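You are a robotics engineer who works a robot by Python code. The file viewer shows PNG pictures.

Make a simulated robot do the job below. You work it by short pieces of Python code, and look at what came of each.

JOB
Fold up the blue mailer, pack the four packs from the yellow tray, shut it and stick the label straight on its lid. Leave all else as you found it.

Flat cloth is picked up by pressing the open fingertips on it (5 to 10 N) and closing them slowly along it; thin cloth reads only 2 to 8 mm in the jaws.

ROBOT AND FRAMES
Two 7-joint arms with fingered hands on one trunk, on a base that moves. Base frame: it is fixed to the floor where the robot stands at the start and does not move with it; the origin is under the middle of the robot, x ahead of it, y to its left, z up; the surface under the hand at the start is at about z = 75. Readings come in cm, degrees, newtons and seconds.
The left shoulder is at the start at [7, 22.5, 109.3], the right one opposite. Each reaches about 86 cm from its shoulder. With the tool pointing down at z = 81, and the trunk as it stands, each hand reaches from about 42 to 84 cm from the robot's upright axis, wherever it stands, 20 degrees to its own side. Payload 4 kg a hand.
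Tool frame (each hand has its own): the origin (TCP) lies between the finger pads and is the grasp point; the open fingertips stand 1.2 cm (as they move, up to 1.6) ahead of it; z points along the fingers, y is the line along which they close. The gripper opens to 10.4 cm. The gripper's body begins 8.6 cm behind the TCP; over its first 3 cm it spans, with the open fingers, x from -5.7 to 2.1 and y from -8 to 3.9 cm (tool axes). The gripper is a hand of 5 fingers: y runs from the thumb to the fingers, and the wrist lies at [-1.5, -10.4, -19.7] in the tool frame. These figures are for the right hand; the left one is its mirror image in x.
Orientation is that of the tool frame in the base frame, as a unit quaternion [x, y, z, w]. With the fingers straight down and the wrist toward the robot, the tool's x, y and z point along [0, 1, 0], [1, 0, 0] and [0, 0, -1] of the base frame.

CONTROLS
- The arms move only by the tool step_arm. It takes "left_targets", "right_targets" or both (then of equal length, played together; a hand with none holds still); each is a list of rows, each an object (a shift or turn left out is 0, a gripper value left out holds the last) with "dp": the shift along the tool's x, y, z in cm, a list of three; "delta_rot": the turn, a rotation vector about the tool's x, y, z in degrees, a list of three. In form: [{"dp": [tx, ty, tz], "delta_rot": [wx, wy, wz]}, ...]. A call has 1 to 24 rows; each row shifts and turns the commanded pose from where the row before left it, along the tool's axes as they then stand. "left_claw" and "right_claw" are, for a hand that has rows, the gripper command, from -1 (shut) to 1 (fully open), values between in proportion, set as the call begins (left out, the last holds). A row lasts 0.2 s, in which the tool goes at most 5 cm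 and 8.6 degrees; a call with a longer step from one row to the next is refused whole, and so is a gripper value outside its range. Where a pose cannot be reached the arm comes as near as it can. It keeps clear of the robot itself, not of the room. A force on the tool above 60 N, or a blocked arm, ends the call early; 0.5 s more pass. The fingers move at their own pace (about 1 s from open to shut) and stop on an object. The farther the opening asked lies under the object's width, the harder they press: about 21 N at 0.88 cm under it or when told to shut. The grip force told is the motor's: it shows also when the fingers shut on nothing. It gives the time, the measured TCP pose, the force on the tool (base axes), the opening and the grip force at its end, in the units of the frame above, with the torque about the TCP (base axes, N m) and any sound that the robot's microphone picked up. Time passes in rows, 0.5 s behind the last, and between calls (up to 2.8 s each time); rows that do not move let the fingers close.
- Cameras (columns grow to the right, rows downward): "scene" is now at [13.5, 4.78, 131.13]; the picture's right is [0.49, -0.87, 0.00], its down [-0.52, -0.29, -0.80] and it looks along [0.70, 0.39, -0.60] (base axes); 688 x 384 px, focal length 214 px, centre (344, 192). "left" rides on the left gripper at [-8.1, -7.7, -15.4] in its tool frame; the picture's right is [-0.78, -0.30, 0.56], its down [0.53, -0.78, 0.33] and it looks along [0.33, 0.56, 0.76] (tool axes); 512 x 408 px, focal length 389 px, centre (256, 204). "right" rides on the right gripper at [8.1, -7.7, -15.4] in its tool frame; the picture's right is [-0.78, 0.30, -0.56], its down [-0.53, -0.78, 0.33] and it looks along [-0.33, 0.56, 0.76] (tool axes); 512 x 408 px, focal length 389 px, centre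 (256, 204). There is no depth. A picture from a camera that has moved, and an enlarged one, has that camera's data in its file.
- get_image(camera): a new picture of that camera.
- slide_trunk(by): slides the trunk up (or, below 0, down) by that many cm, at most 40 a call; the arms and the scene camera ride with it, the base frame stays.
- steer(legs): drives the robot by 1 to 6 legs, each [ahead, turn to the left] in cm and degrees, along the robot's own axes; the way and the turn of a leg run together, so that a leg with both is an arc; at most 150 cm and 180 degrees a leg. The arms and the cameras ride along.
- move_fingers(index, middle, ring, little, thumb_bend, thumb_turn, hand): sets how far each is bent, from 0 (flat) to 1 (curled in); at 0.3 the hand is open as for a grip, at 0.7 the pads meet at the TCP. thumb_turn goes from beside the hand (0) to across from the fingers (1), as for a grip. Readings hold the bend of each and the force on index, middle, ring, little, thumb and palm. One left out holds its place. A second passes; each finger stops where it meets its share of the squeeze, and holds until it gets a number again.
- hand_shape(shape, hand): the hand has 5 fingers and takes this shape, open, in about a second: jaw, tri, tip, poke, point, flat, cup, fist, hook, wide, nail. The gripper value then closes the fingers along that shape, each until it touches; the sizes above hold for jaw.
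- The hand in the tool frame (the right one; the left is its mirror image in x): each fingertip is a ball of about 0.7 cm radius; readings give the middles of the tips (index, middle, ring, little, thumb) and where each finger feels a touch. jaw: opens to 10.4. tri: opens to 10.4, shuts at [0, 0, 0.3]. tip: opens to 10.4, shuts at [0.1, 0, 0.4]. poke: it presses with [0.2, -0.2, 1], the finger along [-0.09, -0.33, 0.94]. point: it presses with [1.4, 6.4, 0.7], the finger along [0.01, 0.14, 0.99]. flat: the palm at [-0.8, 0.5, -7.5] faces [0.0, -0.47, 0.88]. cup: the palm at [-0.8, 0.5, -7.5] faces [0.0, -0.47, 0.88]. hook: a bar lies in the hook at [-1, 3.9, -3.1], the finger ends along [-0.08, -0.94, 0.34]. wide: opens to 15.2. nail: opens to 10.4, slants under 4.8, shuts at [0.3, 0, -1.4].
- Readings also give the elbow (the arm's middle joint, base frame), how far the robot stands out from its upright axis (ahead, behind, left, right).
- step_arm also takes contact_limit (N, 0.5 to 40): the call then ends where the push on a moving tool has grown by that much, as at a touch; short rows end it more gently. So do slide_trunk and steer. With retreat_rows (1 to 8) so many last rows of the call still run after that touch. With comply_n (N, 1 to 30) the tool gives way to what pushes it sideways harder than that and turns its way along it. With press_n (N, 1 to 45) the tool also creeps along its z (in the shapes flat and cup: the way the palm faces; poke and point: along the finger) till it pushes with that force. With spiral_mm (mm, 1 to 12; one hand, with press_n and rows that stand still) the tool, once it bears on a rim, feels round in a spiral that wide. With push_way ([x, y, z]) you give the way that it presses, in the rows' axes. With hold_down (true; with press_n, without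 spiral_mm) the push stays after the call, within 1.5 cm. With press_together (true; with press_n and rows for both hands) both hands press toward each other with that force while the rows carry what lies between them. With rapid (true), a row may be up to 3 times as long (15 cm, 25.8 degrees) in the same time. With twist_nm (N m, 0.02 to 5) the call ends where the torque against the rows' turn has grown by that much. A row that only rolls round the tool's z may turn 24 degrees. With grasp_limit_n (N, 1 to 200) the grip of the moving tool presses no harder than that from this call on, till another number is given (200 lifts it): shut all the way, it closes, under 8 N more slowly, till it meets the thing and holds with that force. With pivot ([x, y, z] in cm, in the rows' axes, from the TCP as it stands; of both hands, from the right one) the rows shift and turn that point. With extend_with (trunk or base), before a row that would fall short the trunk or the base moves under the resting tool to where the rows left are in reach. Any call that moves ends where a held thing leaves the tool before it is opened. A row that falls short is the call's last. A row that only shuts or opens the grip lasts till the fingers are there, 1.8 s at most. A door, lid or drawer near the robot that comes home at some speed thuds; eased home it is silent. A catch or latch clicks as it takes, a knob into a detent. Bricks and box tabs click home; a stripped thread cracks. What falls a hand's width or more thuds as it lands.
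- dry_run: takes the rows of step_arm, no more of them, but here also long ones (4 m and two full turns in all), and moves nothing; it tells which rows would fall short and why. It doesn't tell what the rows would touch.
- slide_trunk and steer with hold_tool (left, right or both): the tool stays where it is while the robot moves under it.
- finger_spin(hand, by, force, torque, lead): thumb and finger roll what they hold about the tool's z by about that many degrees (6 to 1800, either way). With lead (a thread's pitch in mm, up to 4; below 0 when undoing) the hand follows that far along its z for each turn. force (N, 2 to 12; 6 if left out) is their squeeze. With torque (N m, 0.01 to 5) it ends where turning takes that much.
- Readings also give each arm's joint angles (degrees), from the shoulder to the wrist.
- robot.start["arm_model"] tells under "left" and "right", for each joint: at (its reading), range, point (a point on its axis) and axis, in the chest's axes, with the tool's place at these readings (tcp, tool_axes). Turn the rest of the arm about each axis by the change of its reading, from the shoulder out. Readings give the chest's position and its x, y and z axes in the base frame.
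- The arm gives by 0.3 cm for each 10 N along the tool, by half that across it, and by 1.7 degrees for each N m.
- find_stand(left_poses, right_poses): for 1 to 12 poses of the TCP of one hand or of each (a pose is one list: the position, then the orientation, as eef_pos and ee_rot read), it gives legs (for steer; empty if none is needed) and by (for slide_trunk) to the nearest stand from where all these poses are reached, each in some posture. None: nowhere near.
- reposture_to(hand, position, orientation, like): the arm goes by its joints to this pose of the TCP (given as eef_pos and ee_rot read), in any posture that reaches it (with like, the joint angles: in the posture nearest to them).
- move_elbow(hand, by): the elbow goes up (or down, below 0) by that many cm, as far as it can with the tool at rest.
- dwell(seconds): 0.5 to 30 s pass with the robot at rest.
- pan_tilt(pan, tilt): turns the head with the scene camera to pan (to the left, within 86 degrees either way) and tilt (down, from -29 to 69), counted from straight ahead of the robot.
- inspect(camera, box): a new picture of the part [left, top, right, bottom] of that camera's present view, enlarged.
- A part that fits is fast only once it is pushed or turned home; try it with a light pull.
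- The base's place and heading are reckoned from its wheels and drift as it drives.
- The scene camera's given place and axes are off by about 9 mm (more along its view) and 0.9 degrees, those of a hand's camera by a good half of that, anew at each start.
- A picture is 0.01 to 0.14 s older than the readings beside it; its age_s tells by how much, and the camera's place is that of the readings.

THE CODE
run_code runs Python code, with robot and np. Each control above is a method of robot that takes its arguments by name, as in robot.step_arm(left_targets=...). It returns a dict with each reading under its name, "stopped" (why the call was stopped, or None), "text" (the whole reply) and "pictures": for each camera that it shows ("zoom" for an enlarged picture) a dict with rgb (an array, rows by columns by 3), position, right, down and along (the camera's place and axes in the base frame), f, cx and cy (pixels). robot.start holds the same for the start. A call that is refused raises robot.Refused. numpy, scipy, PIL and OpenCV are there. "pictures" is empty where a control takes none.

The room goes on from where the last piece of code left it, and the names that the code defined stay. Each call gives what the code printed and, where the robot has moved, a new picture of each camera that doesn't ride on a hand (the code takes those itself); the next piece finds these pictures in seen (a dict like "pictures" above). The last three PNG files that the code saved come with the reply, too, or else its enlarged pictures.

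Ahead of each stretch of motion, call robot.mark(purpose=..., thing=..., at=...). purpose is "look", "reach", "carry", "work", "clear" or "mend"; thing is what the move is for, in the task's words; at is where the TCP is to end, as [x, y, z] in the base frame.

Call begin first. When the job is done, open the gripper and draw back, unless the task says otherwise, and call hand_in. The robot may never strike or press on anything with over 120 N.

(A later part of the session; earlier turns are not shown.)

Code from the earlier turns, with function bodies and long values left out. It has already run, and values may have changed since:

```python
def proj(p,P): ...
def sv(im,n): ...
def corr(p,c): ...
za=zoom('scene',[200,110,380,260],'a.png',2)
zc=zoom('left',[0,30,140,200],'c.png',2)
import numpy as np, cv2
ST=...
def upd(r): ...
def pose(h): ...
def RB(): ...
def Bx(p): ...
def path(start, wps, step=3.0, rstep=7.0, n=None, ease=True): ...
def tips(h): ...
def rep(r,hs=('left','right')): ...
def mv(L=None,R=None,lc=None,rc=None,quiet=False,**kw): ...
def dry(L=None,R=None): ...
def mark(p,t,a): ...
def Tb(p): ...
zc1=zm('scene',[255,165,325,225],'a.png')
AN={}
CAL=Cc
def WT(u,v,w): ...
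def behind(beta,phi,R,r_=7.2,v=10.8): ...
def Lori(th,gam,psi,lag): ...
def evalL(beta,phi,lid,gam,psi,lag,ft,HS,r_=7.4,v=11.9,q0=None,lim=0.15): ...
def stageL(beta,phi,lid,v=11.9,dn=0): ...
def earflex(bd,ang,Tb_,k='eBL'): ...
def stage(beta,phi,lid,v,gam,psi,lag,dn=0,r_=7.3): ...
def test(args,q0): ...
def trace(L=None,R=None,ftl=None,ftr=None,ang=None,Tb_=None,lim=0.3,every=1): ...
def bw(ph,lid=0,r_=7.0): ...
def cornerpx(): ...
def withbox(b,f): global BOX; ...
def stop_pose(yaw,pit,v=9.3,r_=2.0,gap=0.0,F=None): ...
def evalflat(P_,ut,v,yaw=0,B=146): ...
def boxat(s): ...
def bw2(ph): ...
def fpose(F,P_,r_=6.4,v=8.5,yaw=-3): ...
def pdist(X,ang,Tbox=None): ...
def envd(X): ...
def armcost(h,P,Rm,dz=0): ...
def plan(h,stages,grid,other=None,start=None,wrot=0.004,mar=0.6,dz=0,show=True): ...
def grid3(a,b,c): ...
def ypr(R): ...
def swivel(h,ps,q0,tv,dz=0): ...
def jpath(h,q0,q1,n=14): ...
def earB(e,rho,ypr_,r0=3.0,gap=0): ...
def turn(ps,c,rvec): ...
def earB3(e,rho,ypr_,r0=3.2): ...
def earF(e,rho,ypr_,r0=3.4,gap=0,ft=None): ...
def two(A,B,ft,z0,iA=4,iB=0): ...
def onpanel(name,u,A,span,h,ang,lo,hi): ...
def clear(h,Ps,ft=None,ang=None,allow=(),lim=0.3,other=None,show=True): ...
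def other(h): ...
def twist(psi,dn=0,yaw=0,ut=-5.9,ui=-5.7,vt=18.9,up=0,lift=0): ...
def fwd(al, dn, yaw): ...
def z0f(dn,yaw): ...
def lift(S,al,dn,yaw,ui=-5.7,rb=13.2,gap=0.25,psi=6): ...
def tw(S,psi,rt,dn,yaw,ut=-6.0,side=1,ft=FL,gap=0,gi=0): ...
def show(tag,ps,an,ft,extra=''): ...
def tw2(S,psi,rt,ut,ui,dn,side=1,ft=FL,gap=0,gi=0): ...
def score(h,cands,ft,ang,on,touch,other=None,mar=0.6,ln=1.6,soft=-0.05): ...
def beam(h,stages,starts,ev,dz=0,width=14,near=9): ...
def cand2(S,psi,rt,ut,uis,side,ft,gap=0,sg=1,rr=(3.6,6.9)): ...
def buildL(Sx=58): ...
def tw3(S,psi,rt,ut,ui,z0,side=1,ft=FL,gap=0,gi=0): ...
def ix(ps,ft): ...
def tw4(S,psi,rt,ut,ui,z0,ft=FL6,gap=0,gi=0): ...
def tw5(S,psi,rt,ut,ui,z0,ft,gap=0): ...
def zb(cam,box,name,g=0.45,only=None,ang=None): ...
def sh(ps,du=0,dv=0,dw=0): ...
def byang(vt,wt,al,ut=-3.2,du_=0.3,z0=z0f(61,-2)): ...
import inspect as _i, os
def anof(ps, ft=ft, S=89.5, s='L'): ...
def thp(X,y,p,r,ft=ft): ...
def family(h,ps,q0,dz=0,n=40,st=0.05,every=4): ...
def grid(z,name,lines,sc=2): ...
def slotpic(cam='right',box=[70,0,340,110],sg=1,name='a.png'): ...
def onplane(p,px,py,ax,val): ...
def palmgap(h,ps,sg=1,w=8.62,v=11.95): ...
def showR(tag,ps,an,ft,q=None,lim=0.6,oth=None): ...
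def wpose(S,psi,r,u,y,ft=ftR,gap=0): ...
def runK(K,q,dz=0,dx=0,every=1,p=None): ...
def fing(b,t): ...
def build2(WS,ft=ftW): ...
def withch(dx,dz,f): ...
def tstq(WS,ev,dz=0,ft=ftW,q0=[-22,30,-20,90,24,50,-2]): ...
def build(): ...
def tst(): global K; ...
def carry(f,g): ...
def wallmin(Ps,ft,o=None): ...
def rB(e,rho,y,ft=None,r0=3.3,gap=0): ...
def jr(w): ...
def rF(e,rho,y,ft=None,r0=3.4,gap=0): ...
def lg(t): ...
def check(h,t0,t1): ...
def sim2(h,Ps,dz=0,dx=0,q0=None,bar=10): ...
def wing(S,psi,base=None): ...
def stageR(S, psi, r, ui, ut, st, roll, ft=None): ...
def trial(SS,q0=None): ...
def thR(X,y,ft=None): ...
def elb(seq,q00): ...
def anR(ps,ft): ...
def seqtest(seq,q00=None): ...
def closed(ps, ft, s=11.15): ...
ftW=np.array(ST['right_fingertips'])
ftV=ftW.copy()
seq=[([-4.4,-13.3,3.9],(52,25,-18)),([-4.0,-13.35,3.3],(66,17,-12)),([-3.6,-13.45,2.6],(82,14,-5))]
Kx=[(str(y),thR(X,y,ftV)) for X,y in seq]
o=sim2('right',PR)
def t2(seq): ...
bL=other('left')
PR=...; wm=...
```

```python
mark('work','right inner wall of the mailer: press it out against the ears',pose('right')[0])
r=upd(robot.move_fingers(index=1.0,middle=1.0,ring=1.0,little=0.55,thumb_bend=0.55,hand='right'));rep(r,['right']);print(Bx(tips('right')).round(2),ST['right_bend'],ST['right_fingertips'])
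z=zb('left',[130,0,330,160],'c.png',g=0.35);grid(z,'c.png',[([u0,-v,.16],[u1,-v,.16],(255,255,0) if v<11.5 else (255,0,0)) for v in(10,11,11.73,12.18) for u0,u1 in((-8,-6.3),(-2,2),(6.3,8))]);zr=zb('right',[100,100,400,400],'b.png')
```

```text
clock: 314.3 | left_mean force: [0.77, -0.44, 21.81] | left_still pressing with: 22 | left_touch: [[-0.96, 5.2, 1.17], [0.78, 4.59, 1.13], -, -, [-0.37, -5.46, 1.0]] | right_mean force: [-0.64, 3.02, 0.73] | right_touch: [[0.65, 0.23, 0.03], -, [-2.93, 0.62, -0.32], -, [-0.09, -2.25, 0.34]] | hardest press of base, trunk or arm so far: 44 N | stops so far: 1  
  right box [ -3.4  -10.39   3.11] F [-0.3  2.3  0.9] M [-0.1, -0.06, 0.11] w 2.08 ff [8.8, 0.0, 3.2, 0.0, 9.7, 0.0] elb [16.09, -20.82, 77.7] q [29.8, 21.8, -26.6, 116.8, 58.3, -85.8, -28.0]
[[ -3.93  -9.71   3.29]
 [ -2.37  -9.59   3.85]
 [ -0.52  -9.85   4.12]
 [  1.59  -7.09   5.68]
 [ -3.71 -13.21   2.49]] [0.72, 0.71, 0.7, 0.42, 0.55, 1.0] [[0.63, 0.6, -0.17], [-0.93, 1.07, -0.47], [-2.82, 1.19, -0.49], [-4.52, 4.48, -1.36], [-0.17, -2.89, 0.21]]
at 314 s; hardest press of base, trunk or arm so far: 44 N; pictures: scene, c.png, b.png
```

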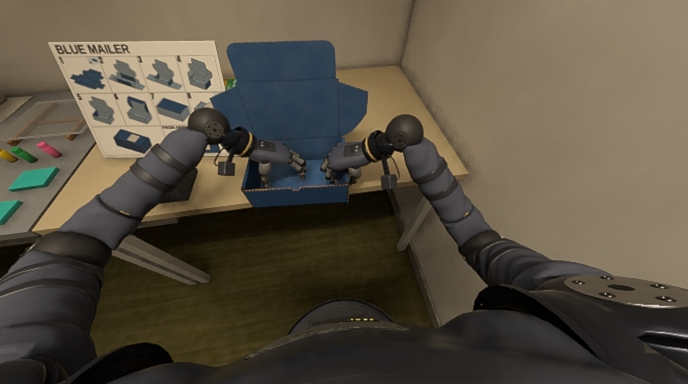

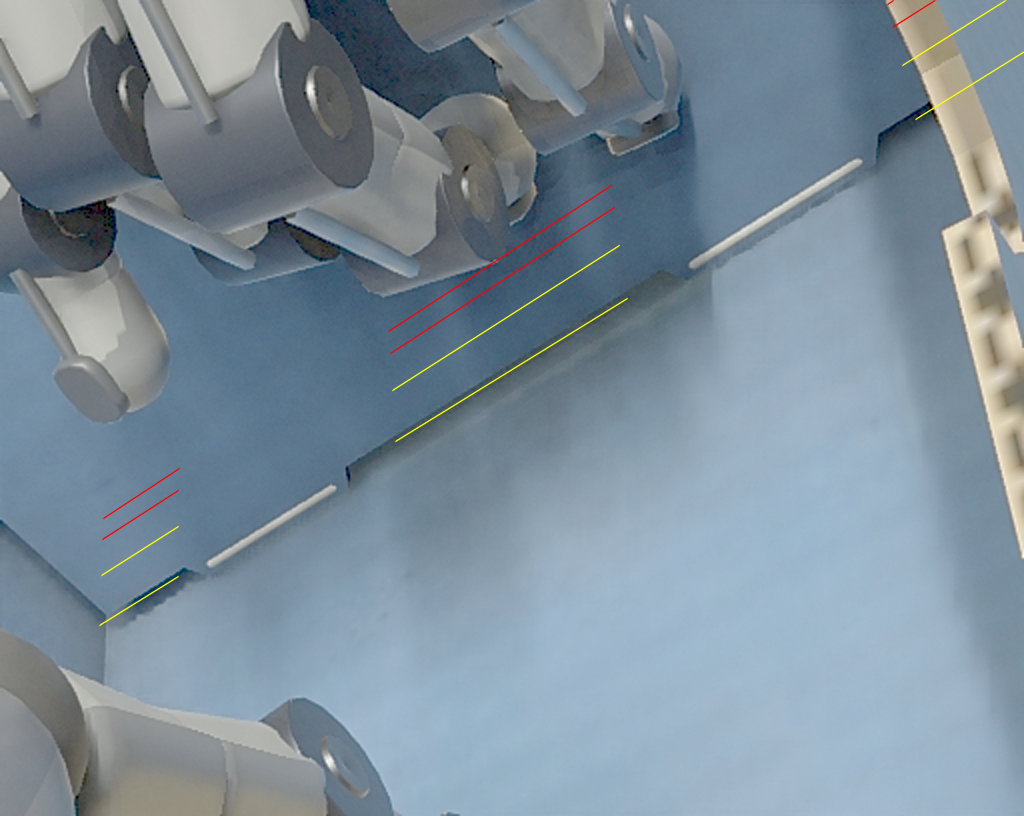

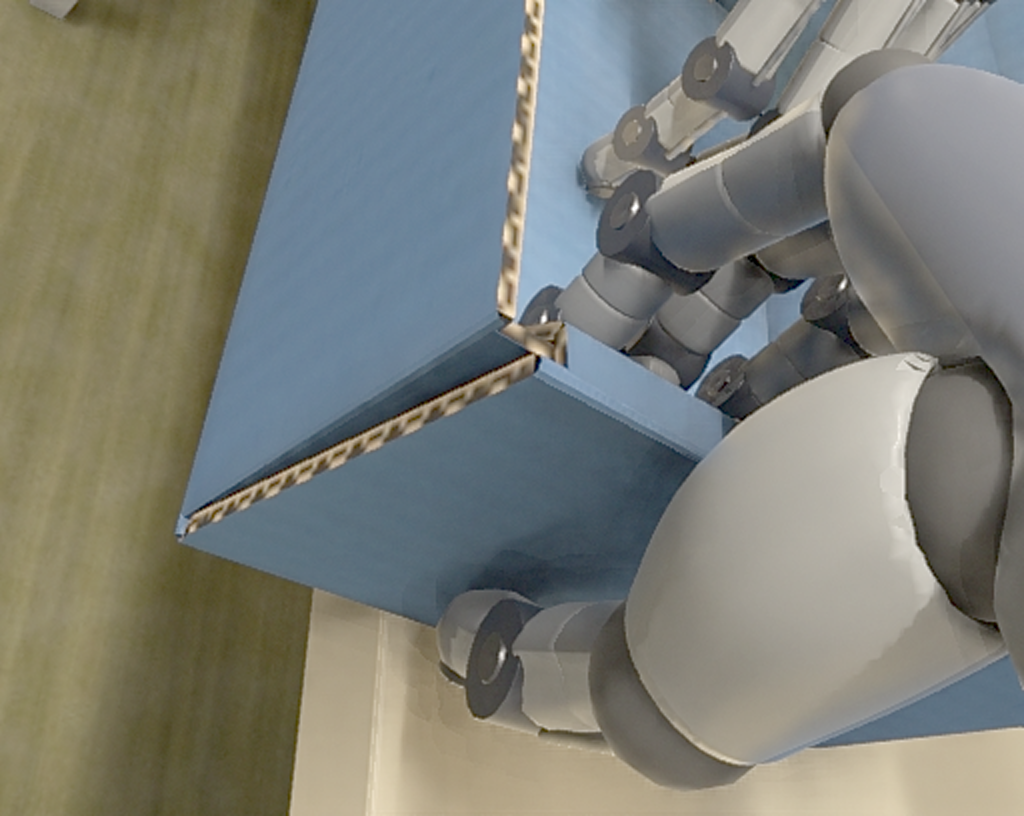

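```python
def slotR():
    z=zb('left',[130,0,330,160],'c.png',g=0.35);grid(z,'c.png',[([u0,-v,.16],[u1,-v,.16],(255,255,0) if v<11.5 else (255,0,0)) for v in(10,11,11.73,12.18) for u0,u1 in((-8,-6.3),(-2,2),(6.3,8))]);return zb('right',[100,100,400,400],'b.png')
r=upd(robot.move_fingers(index=1.0,middle=1.0,ring=1.0,hand='right'));rep(r,['right']);print(Bx(tips('right')).round(2),ST['right_bend'],ST['right_fingertips'])
zr=slotR()
```

```text
clock: 315.4 | left_mean force: [0.45, -1.23, 22.56] | left_still pressing with: 22 | left_touch: [[-0.93, 5.18, 1.12], [0.84, 4.68, 1.11], -, -, [-0.4, -5.47, 0.99]] | right_mean force: [1.13, 7.12, 0.36] | right_touch: [[0.46, -0.13, -0.2], [-1.51, 0.09, -0.2], [-2.94, 0.25, -0.46], -, [-0.03, -2.34, 0.44]] | hardest press of base, trunk or arm so far: 44 N | stops so far: 1  
  right box [ -3.45 -10.38   3.17] F [0.6 5.  0.7] M [-0.18, 0.05, 0.25] w 1.81 ff [5.8, 3.7, 3.6, 0.0, 9.3, 0.0] elb [15.87, -20.85, 77.52] q [30.1, 21.7, -26.8, 116.5, 58.5, -86.0, -28.3]
[[ -3.91 -10.21   3.44]
 [ -2.31 -10.04   4.16]
 [ -0.72 -10.34   4.24]
 [  0.98  -8.37   5.22]
 [ -3.87 -13.26   2.36]] [0.73, 0.74, 0.72, 0.54, 0.55, 1.0] [[0.45, 0.13, -0.31], [-1.16, 0.67, -0.76], [-2.78, 0.65, -0.64], [-4.19, 3.0, -1.11], [-0.02, -3.0, 0.38]]
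at 316 s; hardest press of base, trunk or arm so far: 44 N; pictures: scene, c.png, b.png
```

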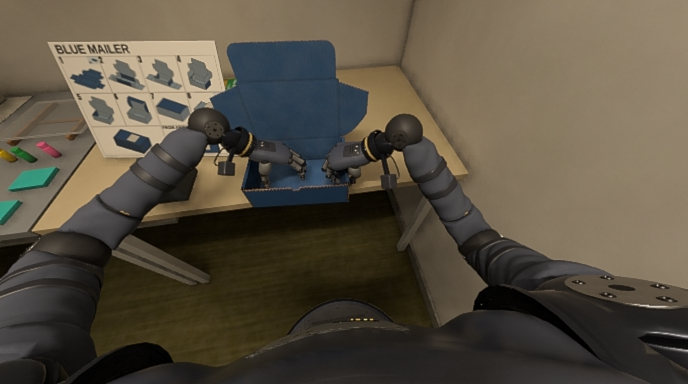

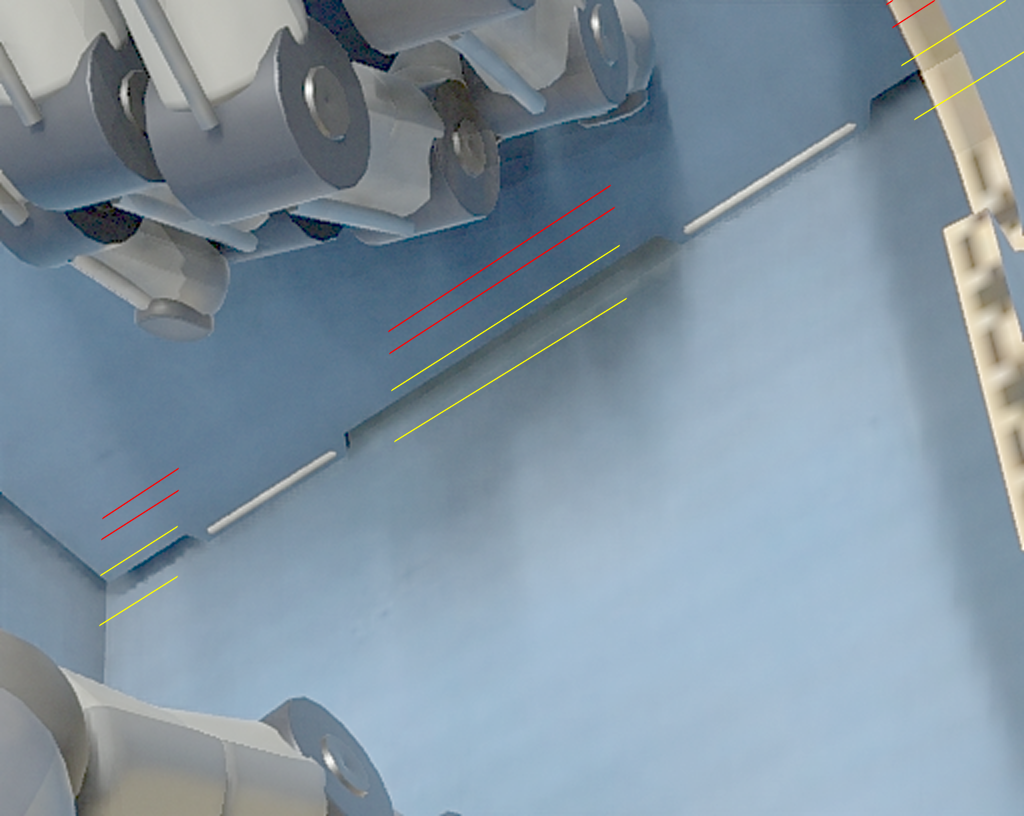

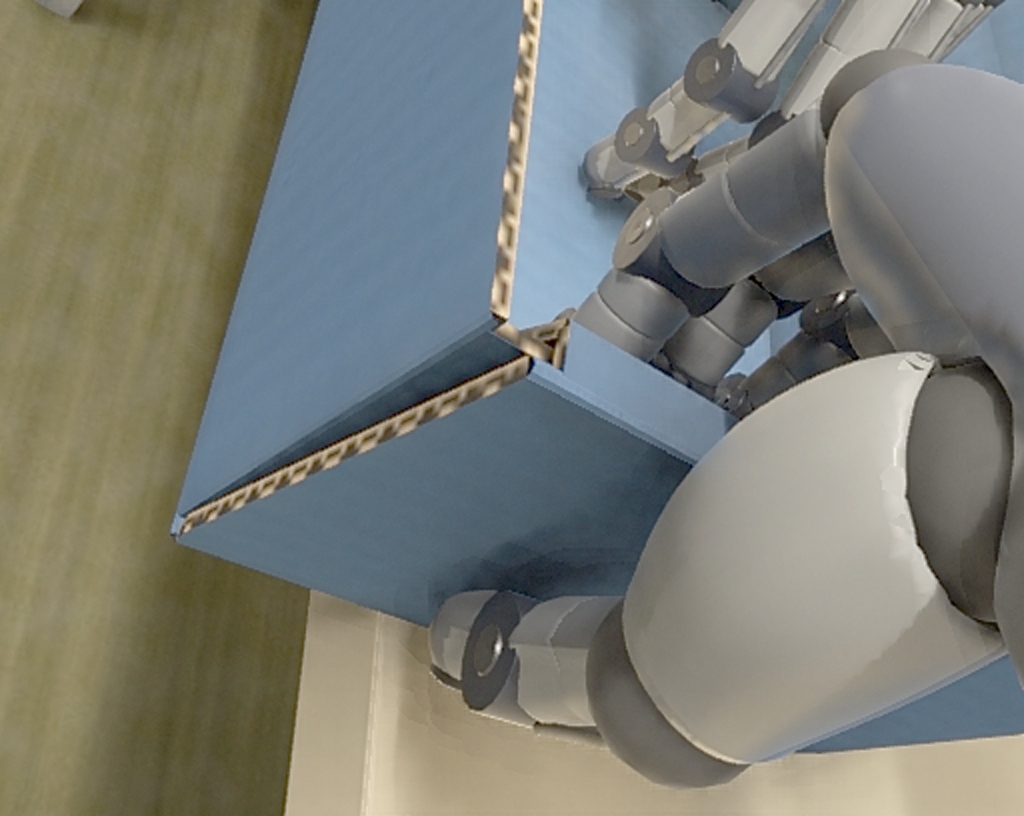

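```python
for k in range(2):
    r=upd(robot.move_fingers(index=1.0,middle=1.0,ring=1.0,thumb_bend=0.57,hand='right'));rep(r,['right']);T_=Bx(tips('right'));print(T_.round(2),ST['right_bend'])
    if T_[0,1]-T_[4,1]<2.2 or r['stopped']: break
zr=slotR()
```

```text
clock: 316.9 | left_mean force: [0.04, -0.62, 22.28] | left_still pressing with: 22 | left_touch: [[-0.86, 5.2, 1.13], [0.81, 4.59, 1.08], -, -, [-0.28, -5.54, 1.04]] | right_mean force: [1.79, 6.04, 0.39] | right_touch: [[0.63, -0.73, -0.5], [-1.57, -0.38, -0.52], [-2.96, -0.12, -0.6], -, [0.07, -2.47, 0.46]] | hardest press of base, trunk or arm so far: 44 N | stops so far: 1  
  right box [ -3.31 -10.43   3.06] F [2.  3.3 1.8] M [-0.27, 0.08, 0.23] w 1.33 ff [4.5, 4.5, 4.2, 0.0, 10.6, 0.1] elb [15.87, -20.85, 77.52] q [30.2, 21.7, -26.8, 116.5, 58.5, -86.1, -28.3]
[[ -4.05 -10.62   3.48]
 [ -2.22 -10.58   4.28]
 [ -0.72 -10.8    4.39]
 [  1.23  -8.53   5.21]
 [ -3.72 -13.2    2.27]] [0.75, 0.75, 0.74, 0.55, 0.57, 1.0]
clock: 318.2 | left_mean force: [-0.04, -1.72, 22.42] | left_still pressing with: 22 | left_touch: [[-1.05, 5.22, 0.99], [0.6, 4.65, 1.16], -, -, [-0.33, -5.35, 0.97]] | right_mean force: [1.0, 5.63, -0.08] | right_touch: [[0.39, -1.13, -0.81], [-1.47, -0.77, -0.94], [-2.81, -0.55, -0.91], -, [0.05, -2.62, 0.51]] | hardest press of base, trunk or arm so far: 44 N | stops so far: 1  
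  right box [ -3.36 -10.4    3.02] F [ 0.8  4.5 -0.1] M [-0.24, 0.1, 0.16] w 1.32 ff [4.7, 4.3, 3.6, 0.0, 7.8, 0.0] elb [15.87, -20.85, 77.52] q [30.0, 21.7, -26.8, 116.6, 58.4, -86.1, -28.1]
[[ -4.01 -11.01   3.61]
 [ -2.57 -10.8    4.43]
 [ -0.99 -11.04   4.53]
 [  1.19  -8.53   5.17]
 [ -3.89 -13.3    2.24]] [0.77, 0.77, 0.75, 0.55, 0.56, 1.0]
at 318 s; hardest press of base, trunk or arm so far: 44 N; pictures: scene, c.png, b.png
```

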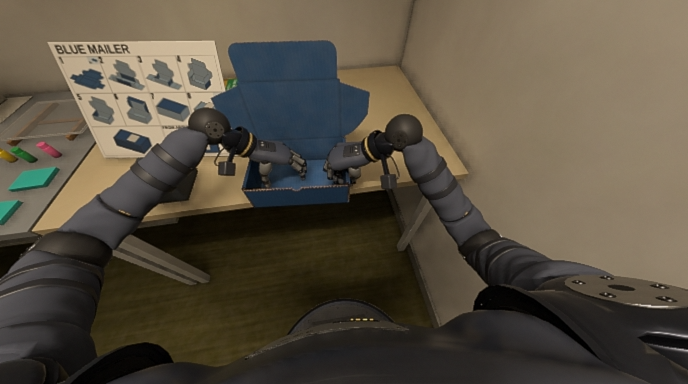

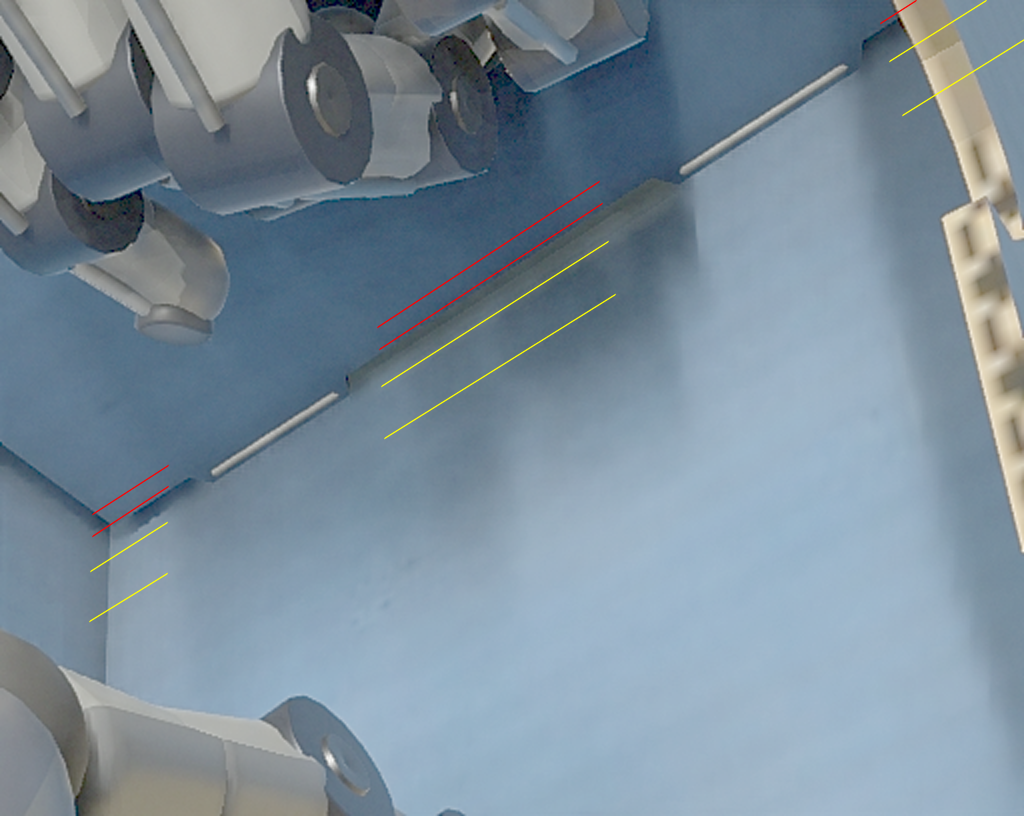

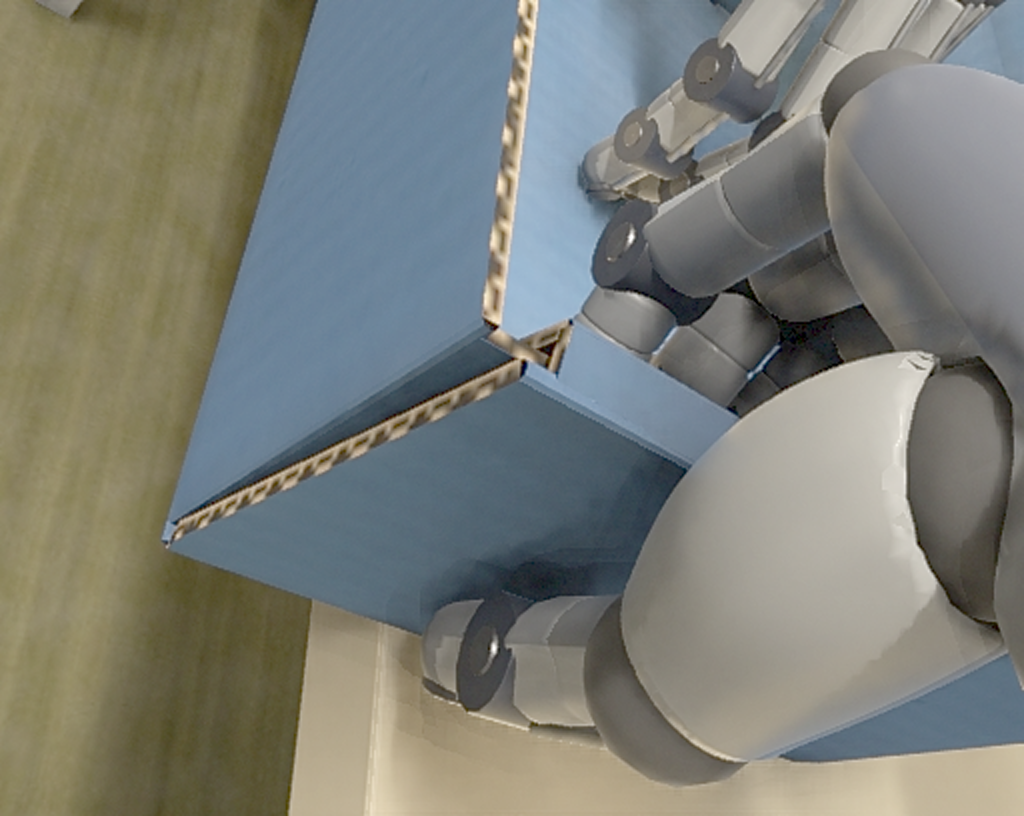

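```python
r=upd(robot.move_fingers(index=1.0,middle=1.0,ring=1.0,thumb_bend=0.59,hand='right'));rep(r,['right']);T_=Bx(tips('right'));print(T_.round(2),ST['right_bend'])
zr=slotR()
```

```text
clock: 319.0 | left_mean force: [-0.39, -1.64, 21.82] | left_still pressing with: 22 | left_touch: [[-1.0, 5.18, 1.05], [0.58, 4.63, 1.18], -, -, [-0.31, -5.31, 0.95]] | right_mean force: [0.14, 3.5, 0.16] | right_touch: [[0.44, -1.4, -1.14], [-1.24, -1.07, -1.11], [-2.9, -0.78, -0.96], -, [0.08, -2.51, 0.46]] | hardest press of base, trunk or arm so far: 44 N | stops so far: 1  
  right box [ -3.37 -10.49   2.96] F [-0.8  2.4 -0.1] M [-0.3, 0.11, 0.23] w 1.07 ff [4.1, 6.1, 7.0, 0.0, 15.6, 0.0] elb [15.87, -20.85, 77.52] q [30.1, 21.8, -26.8, 116.5, 58.5, -86.2, -28.3]
[[ -4.2  -11.33   3.8 ]
 [ -2.7  -11.18   4.61]
 [ -1.11 -11.31   4.62]
 [  1.18  -8.6    5.1 ]
 [ -3.85 -13.38   2.18]] [0.78, 0.78, 0.76, 0.55, 0.56, 1.0]
at 319 s; hardest press of base, trunk or arm so far: 44 N; pictures: scene, c.png, b.png
```

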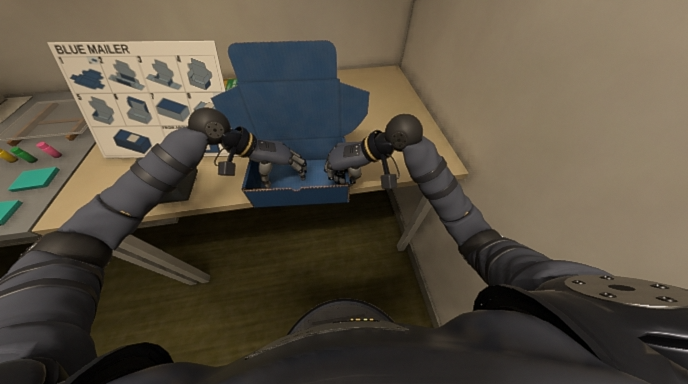

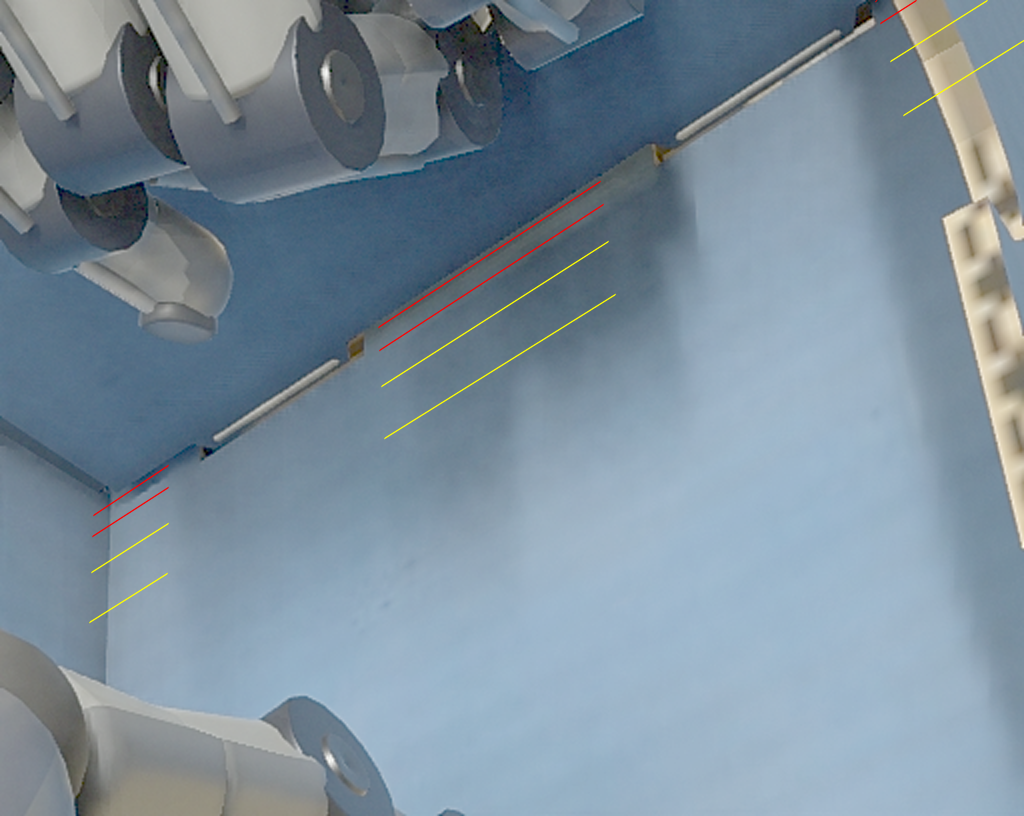

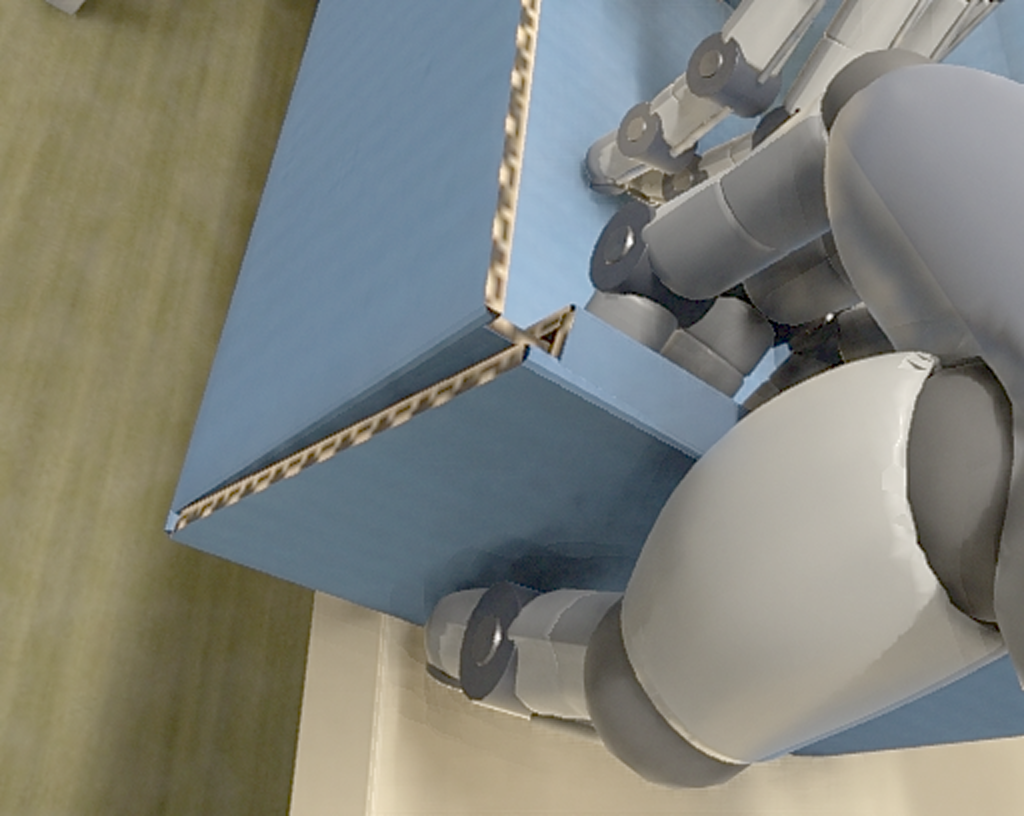

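```python
ft=np.array(ST['right_fingertips']);X0=Bx(tips('right')[4]);print(ypr(pose('right')[1]))
anF=dict(wing(90,180),spR=70,inR=110,eBR=90,eFR=90);AN.update(anF)
endp=thR([X0[0]+0.3,X0[1]-0.03,0.9],(83,12,15),ft)
PR=path(pose('right'),[endp],step=.3,rstep=3,ease=False);o=sim2('right',PR);wm=wallmin(PR,ft,o)
showR('end',sh(endp,0,0,.55),AN,ft,o[-1],oth=bL);print(palmgap('right',sh(endp,0,0,.55),-1),wm.min())
if wm.min()>3 and dry(R=PR):
    mark('work','right wall of the mailer: press its top down',endp[0])
    r=mv(R=PR+[PR[-1]],contact_limit=30)
print(ST['right_bend'],Bx(tips('right')).round(2),palmgap('right',pose('right'),-1))
zr=slotR()
```

```text
[80.  8. -7.]
end th [ -3.6 -13.4   1.5] ix [ -3.5 -11.6   3.3] [83. 12. 15.] q[34, 18, -23, 97, 78, -93, -33] el[-45, -22, 4] e0.0 eFR/index:-0.0 eFR/middle:0.3 eFR/ring:0.5 eFR/thumb:0.2 eBR/palm:0.5 SR/index:0.2 SR/middle:0.5 SR/palm:0.2 SR/ring:0.6 SR/thumb:0.0 spR/little:0.6 spR/palm:-0.1 inR/index:-0.4 inR/little:0.6 inR/middle:-0.1 inR/palm:-0.1 inR/ring:-0.0 6.0
['u-2.1 y0.1 gap 1.1', 'u0.0 y0.3 gap 0.6', 'u2.4 y0.6 gap -0.0'] 5.2
dry: every row is in reach
clock: 321.0 | left_still pressing with: 22 | left_touch: [[-0.89, 5.15, 0.96], [0.73, 4.74, 1.11], -, -, [-0.17, -5.42, 1.09]] | right_touch: [[0.53, -1.17, -1.09], [-1.37, -1.05, -1.38], [-2.83, -0.96, -1.45], -, [-0.05, -2.52, 0.51]] | right joints allow a turn about the tool's z of: [190.0, -140.0] | hardest press of base, trunk or arm so far: 44 N | stops so far: 1  
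  right box [ -3.37 -10.48   3.02] F [-6.4  1.  16. ] M [-0.71, -0.21, 0.25] w 1.22 ff [5.8, 8.4, 6.0, 0.0, 20.0, 0.1] elb [18.66, -19.22, 78.82] q [35.3, 18.6, -23.3, 97.9, 78.3, -93.3, -31.9]
[0.78, 0.79, 0.77, 0.55, 0.57, 1.0] [[ -3.73 -11.47   3.96]
 [ -1.96 -11.26   4.48]
 [ -0.47 -11.4    3.9 ]
 [  1.42  -8.17   3.73]
 [ -3.8  -13.32   2.08]] ['u-2.6 y-0.2 gap 1.8', 'u-0.5 y0.1 gap 1.3', 'u1.9 y0.3 gap 0.7']
at 321 s; hardest press of base, trunk or arm so far: 44 N; pictures: scene, c.png, b.png
```

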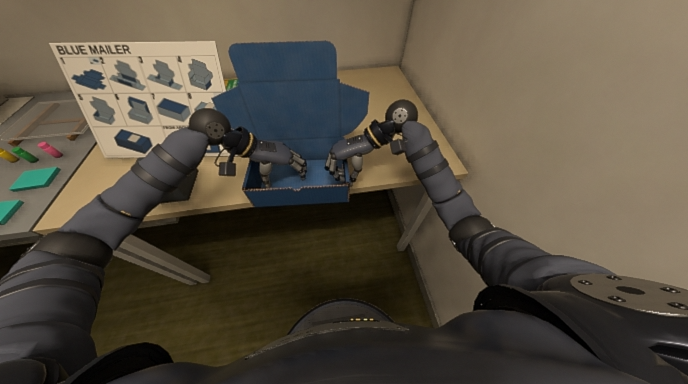

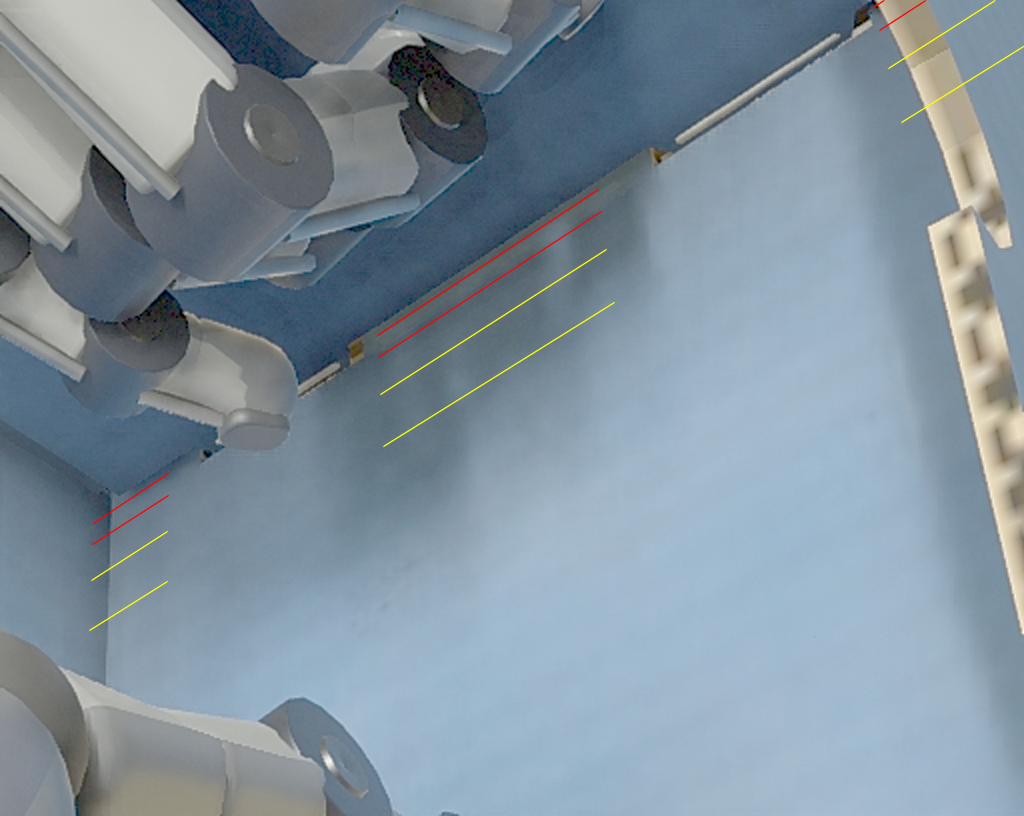

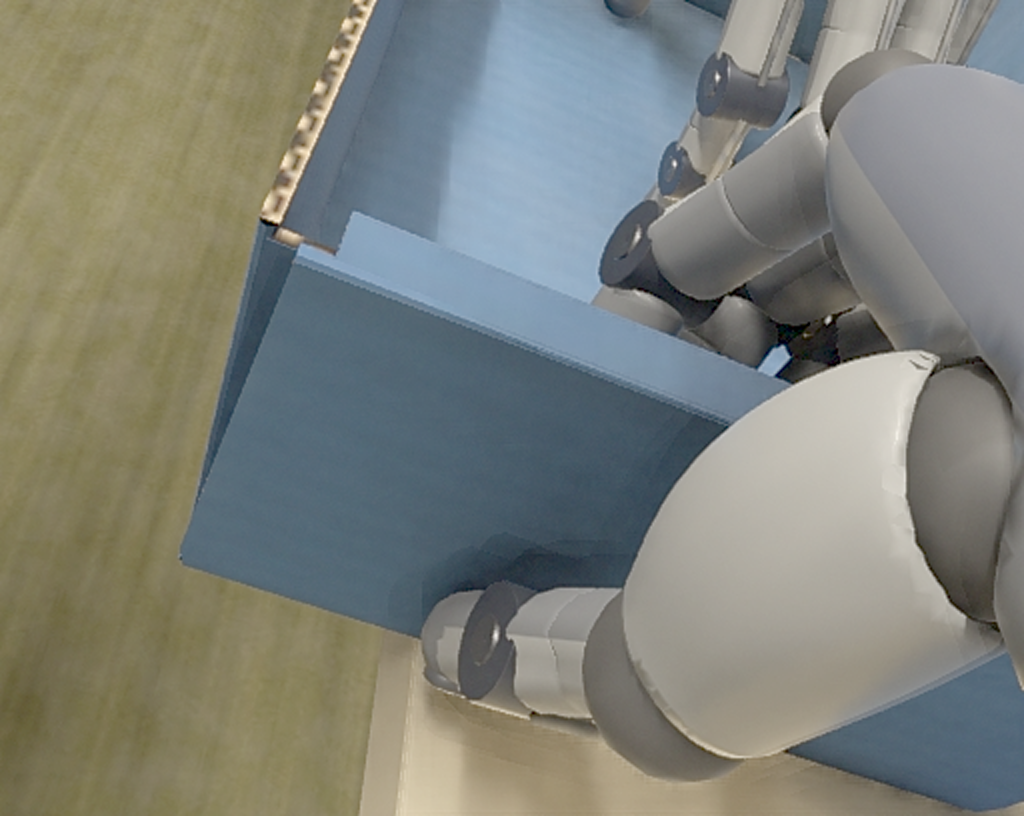

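```python
p0=pose('right');endp=turn(p0,tips('right')[4],RB().apply([0,np.radians(3),0]));print(ypr(p0[1]),ypr(endp[1]))
PR=path(p0,[endp],n=4,ease=False)+[endp]*4
mark('work','right wall of the mailer: press its top down',p0[0]-[0,0,1])
r=mv(R=PR,keep='r',press_n=35,push_way=[round(float(x),3) for x in p0[1].inv().apply([0,0,-1])])
print(ST['right_bend'],Bx(tips('right')).round(2),palmgap('right',pose('right'),-1))
zr=slotR()
```

```text
[83. 12. 14.] [83. 12. 17.]
clock: 322.9 | left_mean force: [3.1, -1.35, 20.59] | left_still pressing with: 22 | left_touch: [[-0.89, 5.14, 0.97], [0.64, 4.69, 1.07], -, -, [-0.16, -5.33, 1.0]] | right_mean force: [-5.0, 1.56, 33.35] | right_touch: [[0.48, -1.29, -1.27], [-1.27, -1.23, -1.47], [-2.8, -1.12, -1.43], -, [0.26, -2.69, 0.45]] | right joints allow a turn about the tool's z of: [190.0, -140.0] | heard: click, click | hardest press of base, trunk or arm so far: 44 N | stops so far: 1  
  right box [ -3.04 -10.41   1.96] F [-4.6  2.8 34.9] M [-1.09, -0.77, 0.33] w 1.27 ff [6.4, 8.4, 6.1, 0.0, 19.6, 9.8] elb [18.78, -18.56, 78.87] q [35.6, 18.3, -24.0, 95.5, 78.4, -93.3, -32.9]
[0.78, 0.8, 0.78, 0.55, 0.56, 0.99] [[ -3.36 -11.44   2.99]
 [ -1.69 -11.2    3.3 ]
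 [ -0.15 -11.39   2.79]
 [  1.76  -8.06   2.54]
 [ -3.68 -13.35   1.08]] ['u-1.8 y-0.1 gap 0.8', 'u0.3 y0.2 gap 0.2', 'u2.6 y0.4 gap -0.4']
at 323 s; hardest press of base, trunk or arm so far: 44 N; pictures: scene, c.png, b.png
```

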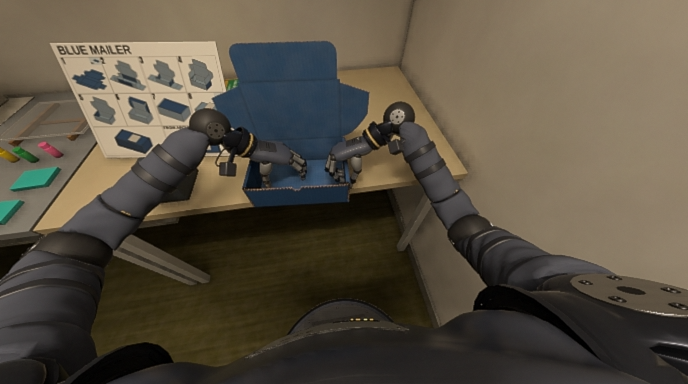

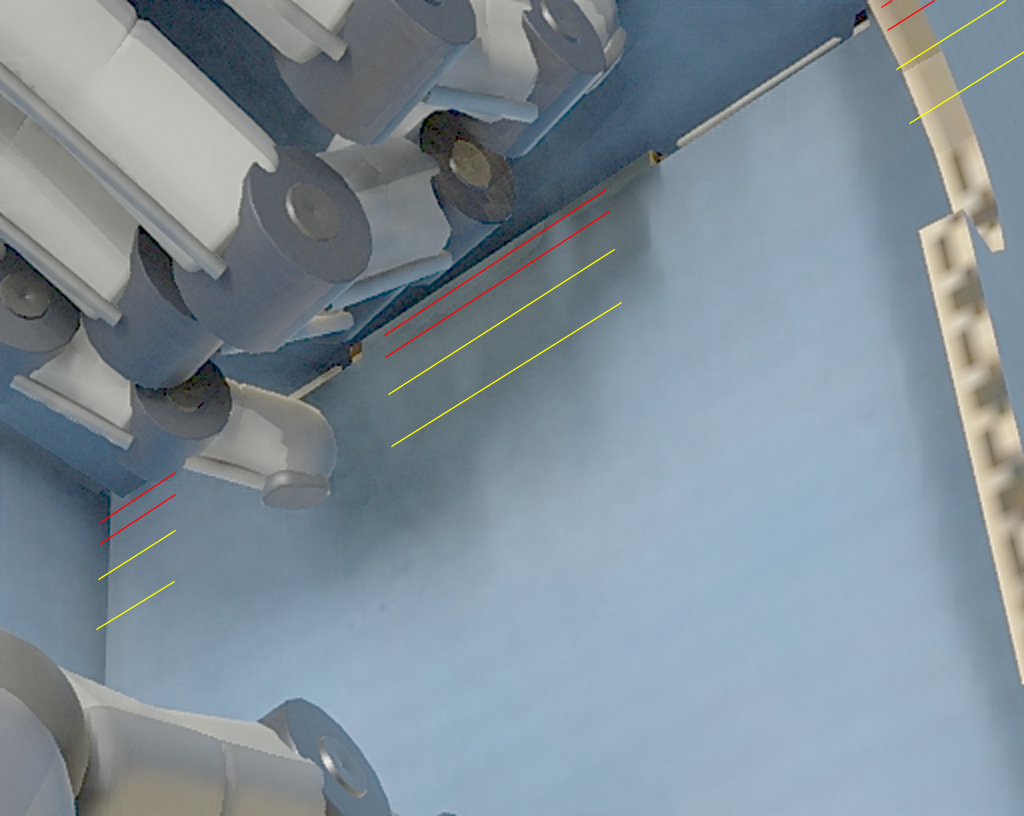

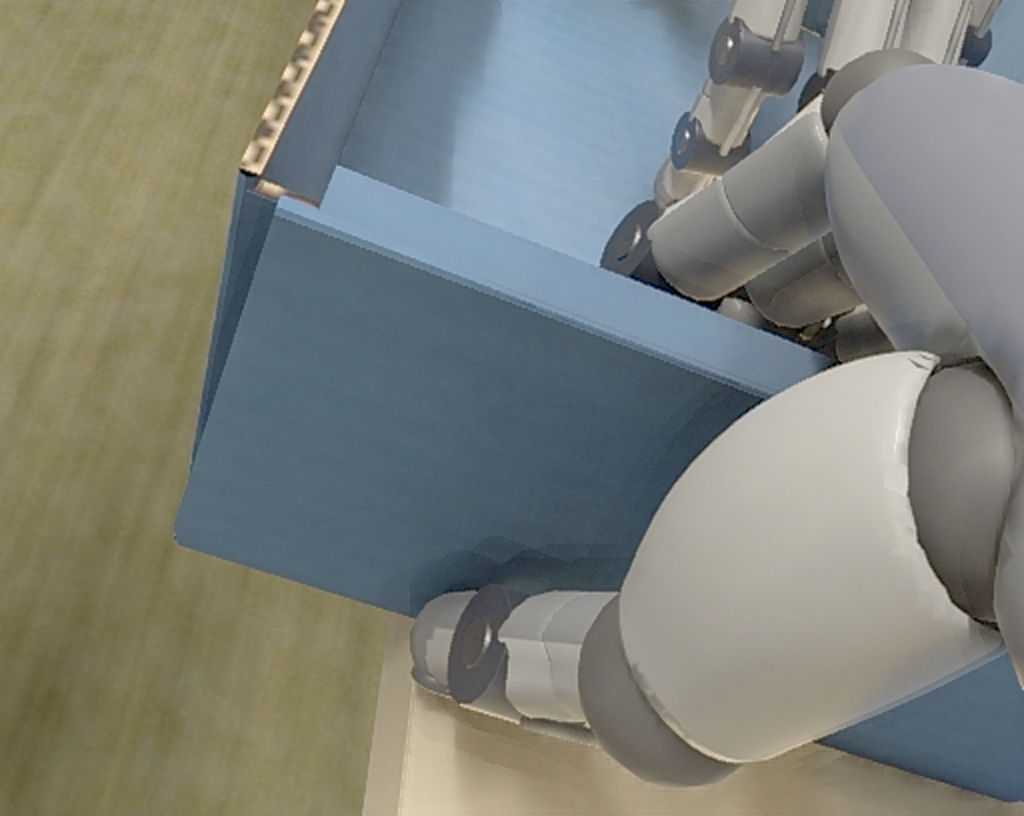

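```python
AN.update(SR=90,spR=85,inR=95,eFR=90,eBR=90)
p0s=corr(robot.start['pictures']['scene'],CAL['scene']);print(Tb(p0s['position']))
sv(cv2.resize(np.array(p0s['rgb']).astype(np.uint8),None,fx=2,fy=2,interpolation=cv2.INTER_CUBIC),'a.png')
pics=[(k,v['cam'] if 'cam' in v else '',np.array(v['rgb']).shape,round(v['f']),Tb(v['position']).round(0).tolist()) for k,v in list(globals().items()) if isinstance(v,dict) and 'rgb' in v and 'position' in v]
for x in pics:
    v=globals()[x[0]];uv=proj(v,WT(33,45,1));h_,w_=x[2][:2]
    if 0<uv[0]<w_ and 0<uv[1]<h_ and (WT(33,45,1)-v['position'])@v['along']>0: print(x,uv.round(0))
print(os.listdir('.'))
```

```text
[-49.54   1.13  56.52]
('S0', '', (384, 688, 3), 214, [-48.0, 2.0, 56.0]) [330. 171.]
('Z0', '', (384, 688, 3), 514, [-48.0, 2.0, 56.0]) [129.  14.]
('za', '', (384, 688, 3), 548, [-48.0, 2.0, 56.0]) [447. 156.]
('zc', '', (408, 512, 3), 933, [-24.0, 11.0, 28.0]) [151. 244.]
('A', '', (384, 688, 3), 548, [-49.0, 1.0, 57.0]) [447. 148.]
('Bq', '', (384, 688, 3), 311, [-49.0, 1.0, 57.0]) [167.  70.]
('S2', 'scene', (384, 688, 3), 483, [-49.0, 1.0, 57.0]) [119.  19.]
('zc1', 'scene', (384, 688, 3), 1370, [-49.0, 1.0, 57.0]) [601.  20.]
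('S_before', 'scene', (384, 688, 3), 514, [-49.0, 1.0, 57.0]) [129.   8.]
('S3', '', (384, 688, 3), 214, [-50.0, -3.0, 55.0]) [174. 128.]
('zd', 'scene', (384, 688, 3), 401, [-50.0, -3.0, 55.0]) [325.  80.]
('S4', 'scene', (384, 688, 3), 483, [-47.0, 9.0, 55.0]) [85. 92.]
('S5', 'scene', (384, 688, 3), 483, [-48.0, 9.0, 56.0]) [90. 30.]
('L6', '', (408, 512, 3), 389, [-53.0, 8.0, 14.0]) [ 32. 263.]
('S6', 'scene', (384, 688, 3), 483, [-60.0, 10.0, 56.0]) [103.  48.]
('L7', '', (408, 512, 3), 389, [-32.0, 3.0, 17.0]) [ 12. 168.]
('S7', 'scene', (384, 688, 3), 411, [-60.0, 10.0, 56.0]) [139.  31.]
('p0s', '', (384, 688, 3), 214, [-50.0, 1.0, 57.0]) [330. 168.]
['now.json', '.link', 'lib3.py', '.new', 'a.png', 'lib4.py', '.mark', 'c.png', '.shown', 'lib.py', 'lib2.py', 'printed.txt', 'lib5.py', 'pics', 'b.png']
at 323 s; hardest press of base, trunk or arm so far: 44 N; pictures: a.png
```

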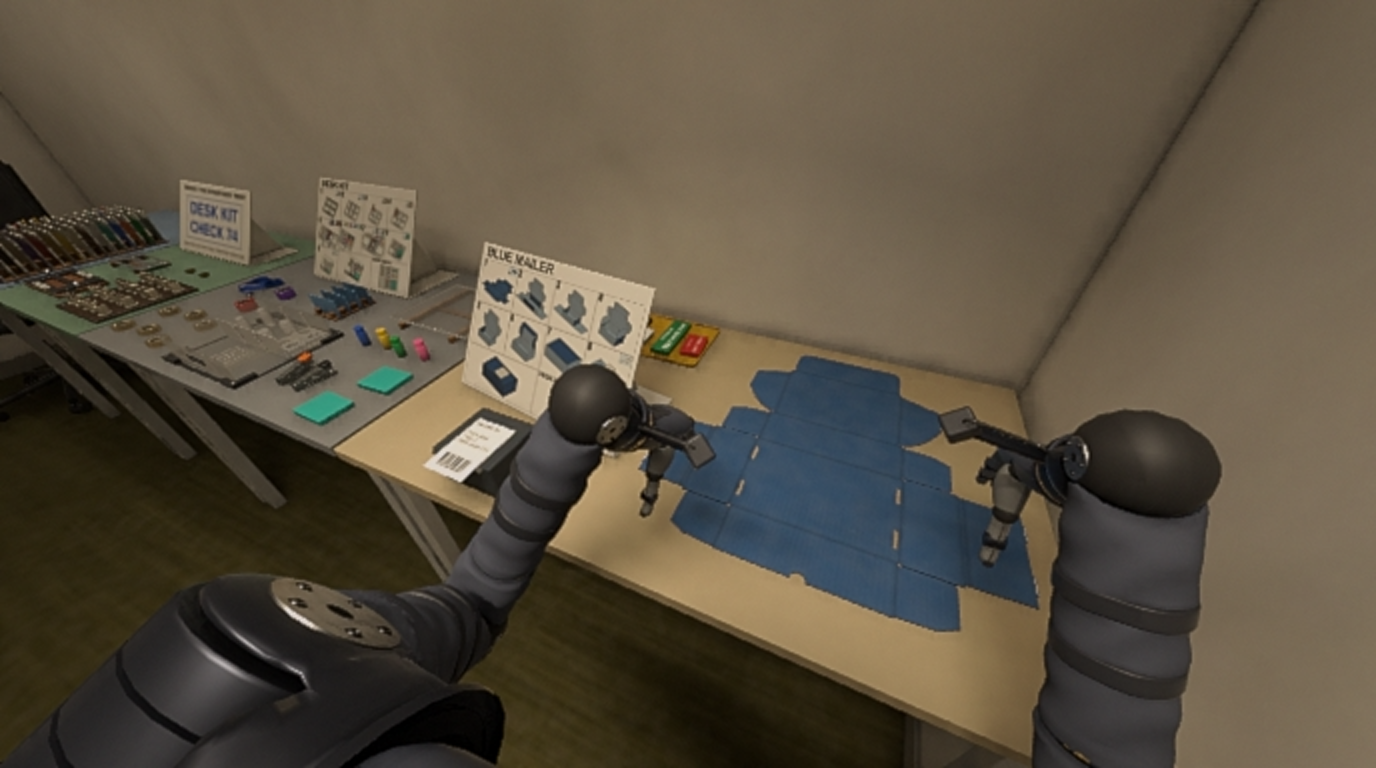

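```python
def up(p,name,g=0.7,crop=None,sc=2):
    im=np.clip((np.array(p['rgb']).astype(float)/255)**g*255,0,255).astype(np.uint8)
    if crop: im=im[crop[1]:crop[3],crop[0]:crop[2]]
    sv(cv2.resize(im,None,fx=sc,fy=sc,interpolation=cv2.INTER_CUBIC),name)
up(zc,'a.png');up(zc1,'b.png');up(za,'c.png')
```

```text
at 323 s; hardest press of base, trunk or arm so far: 44 N; pictures: a.png, b.png, c.png
```

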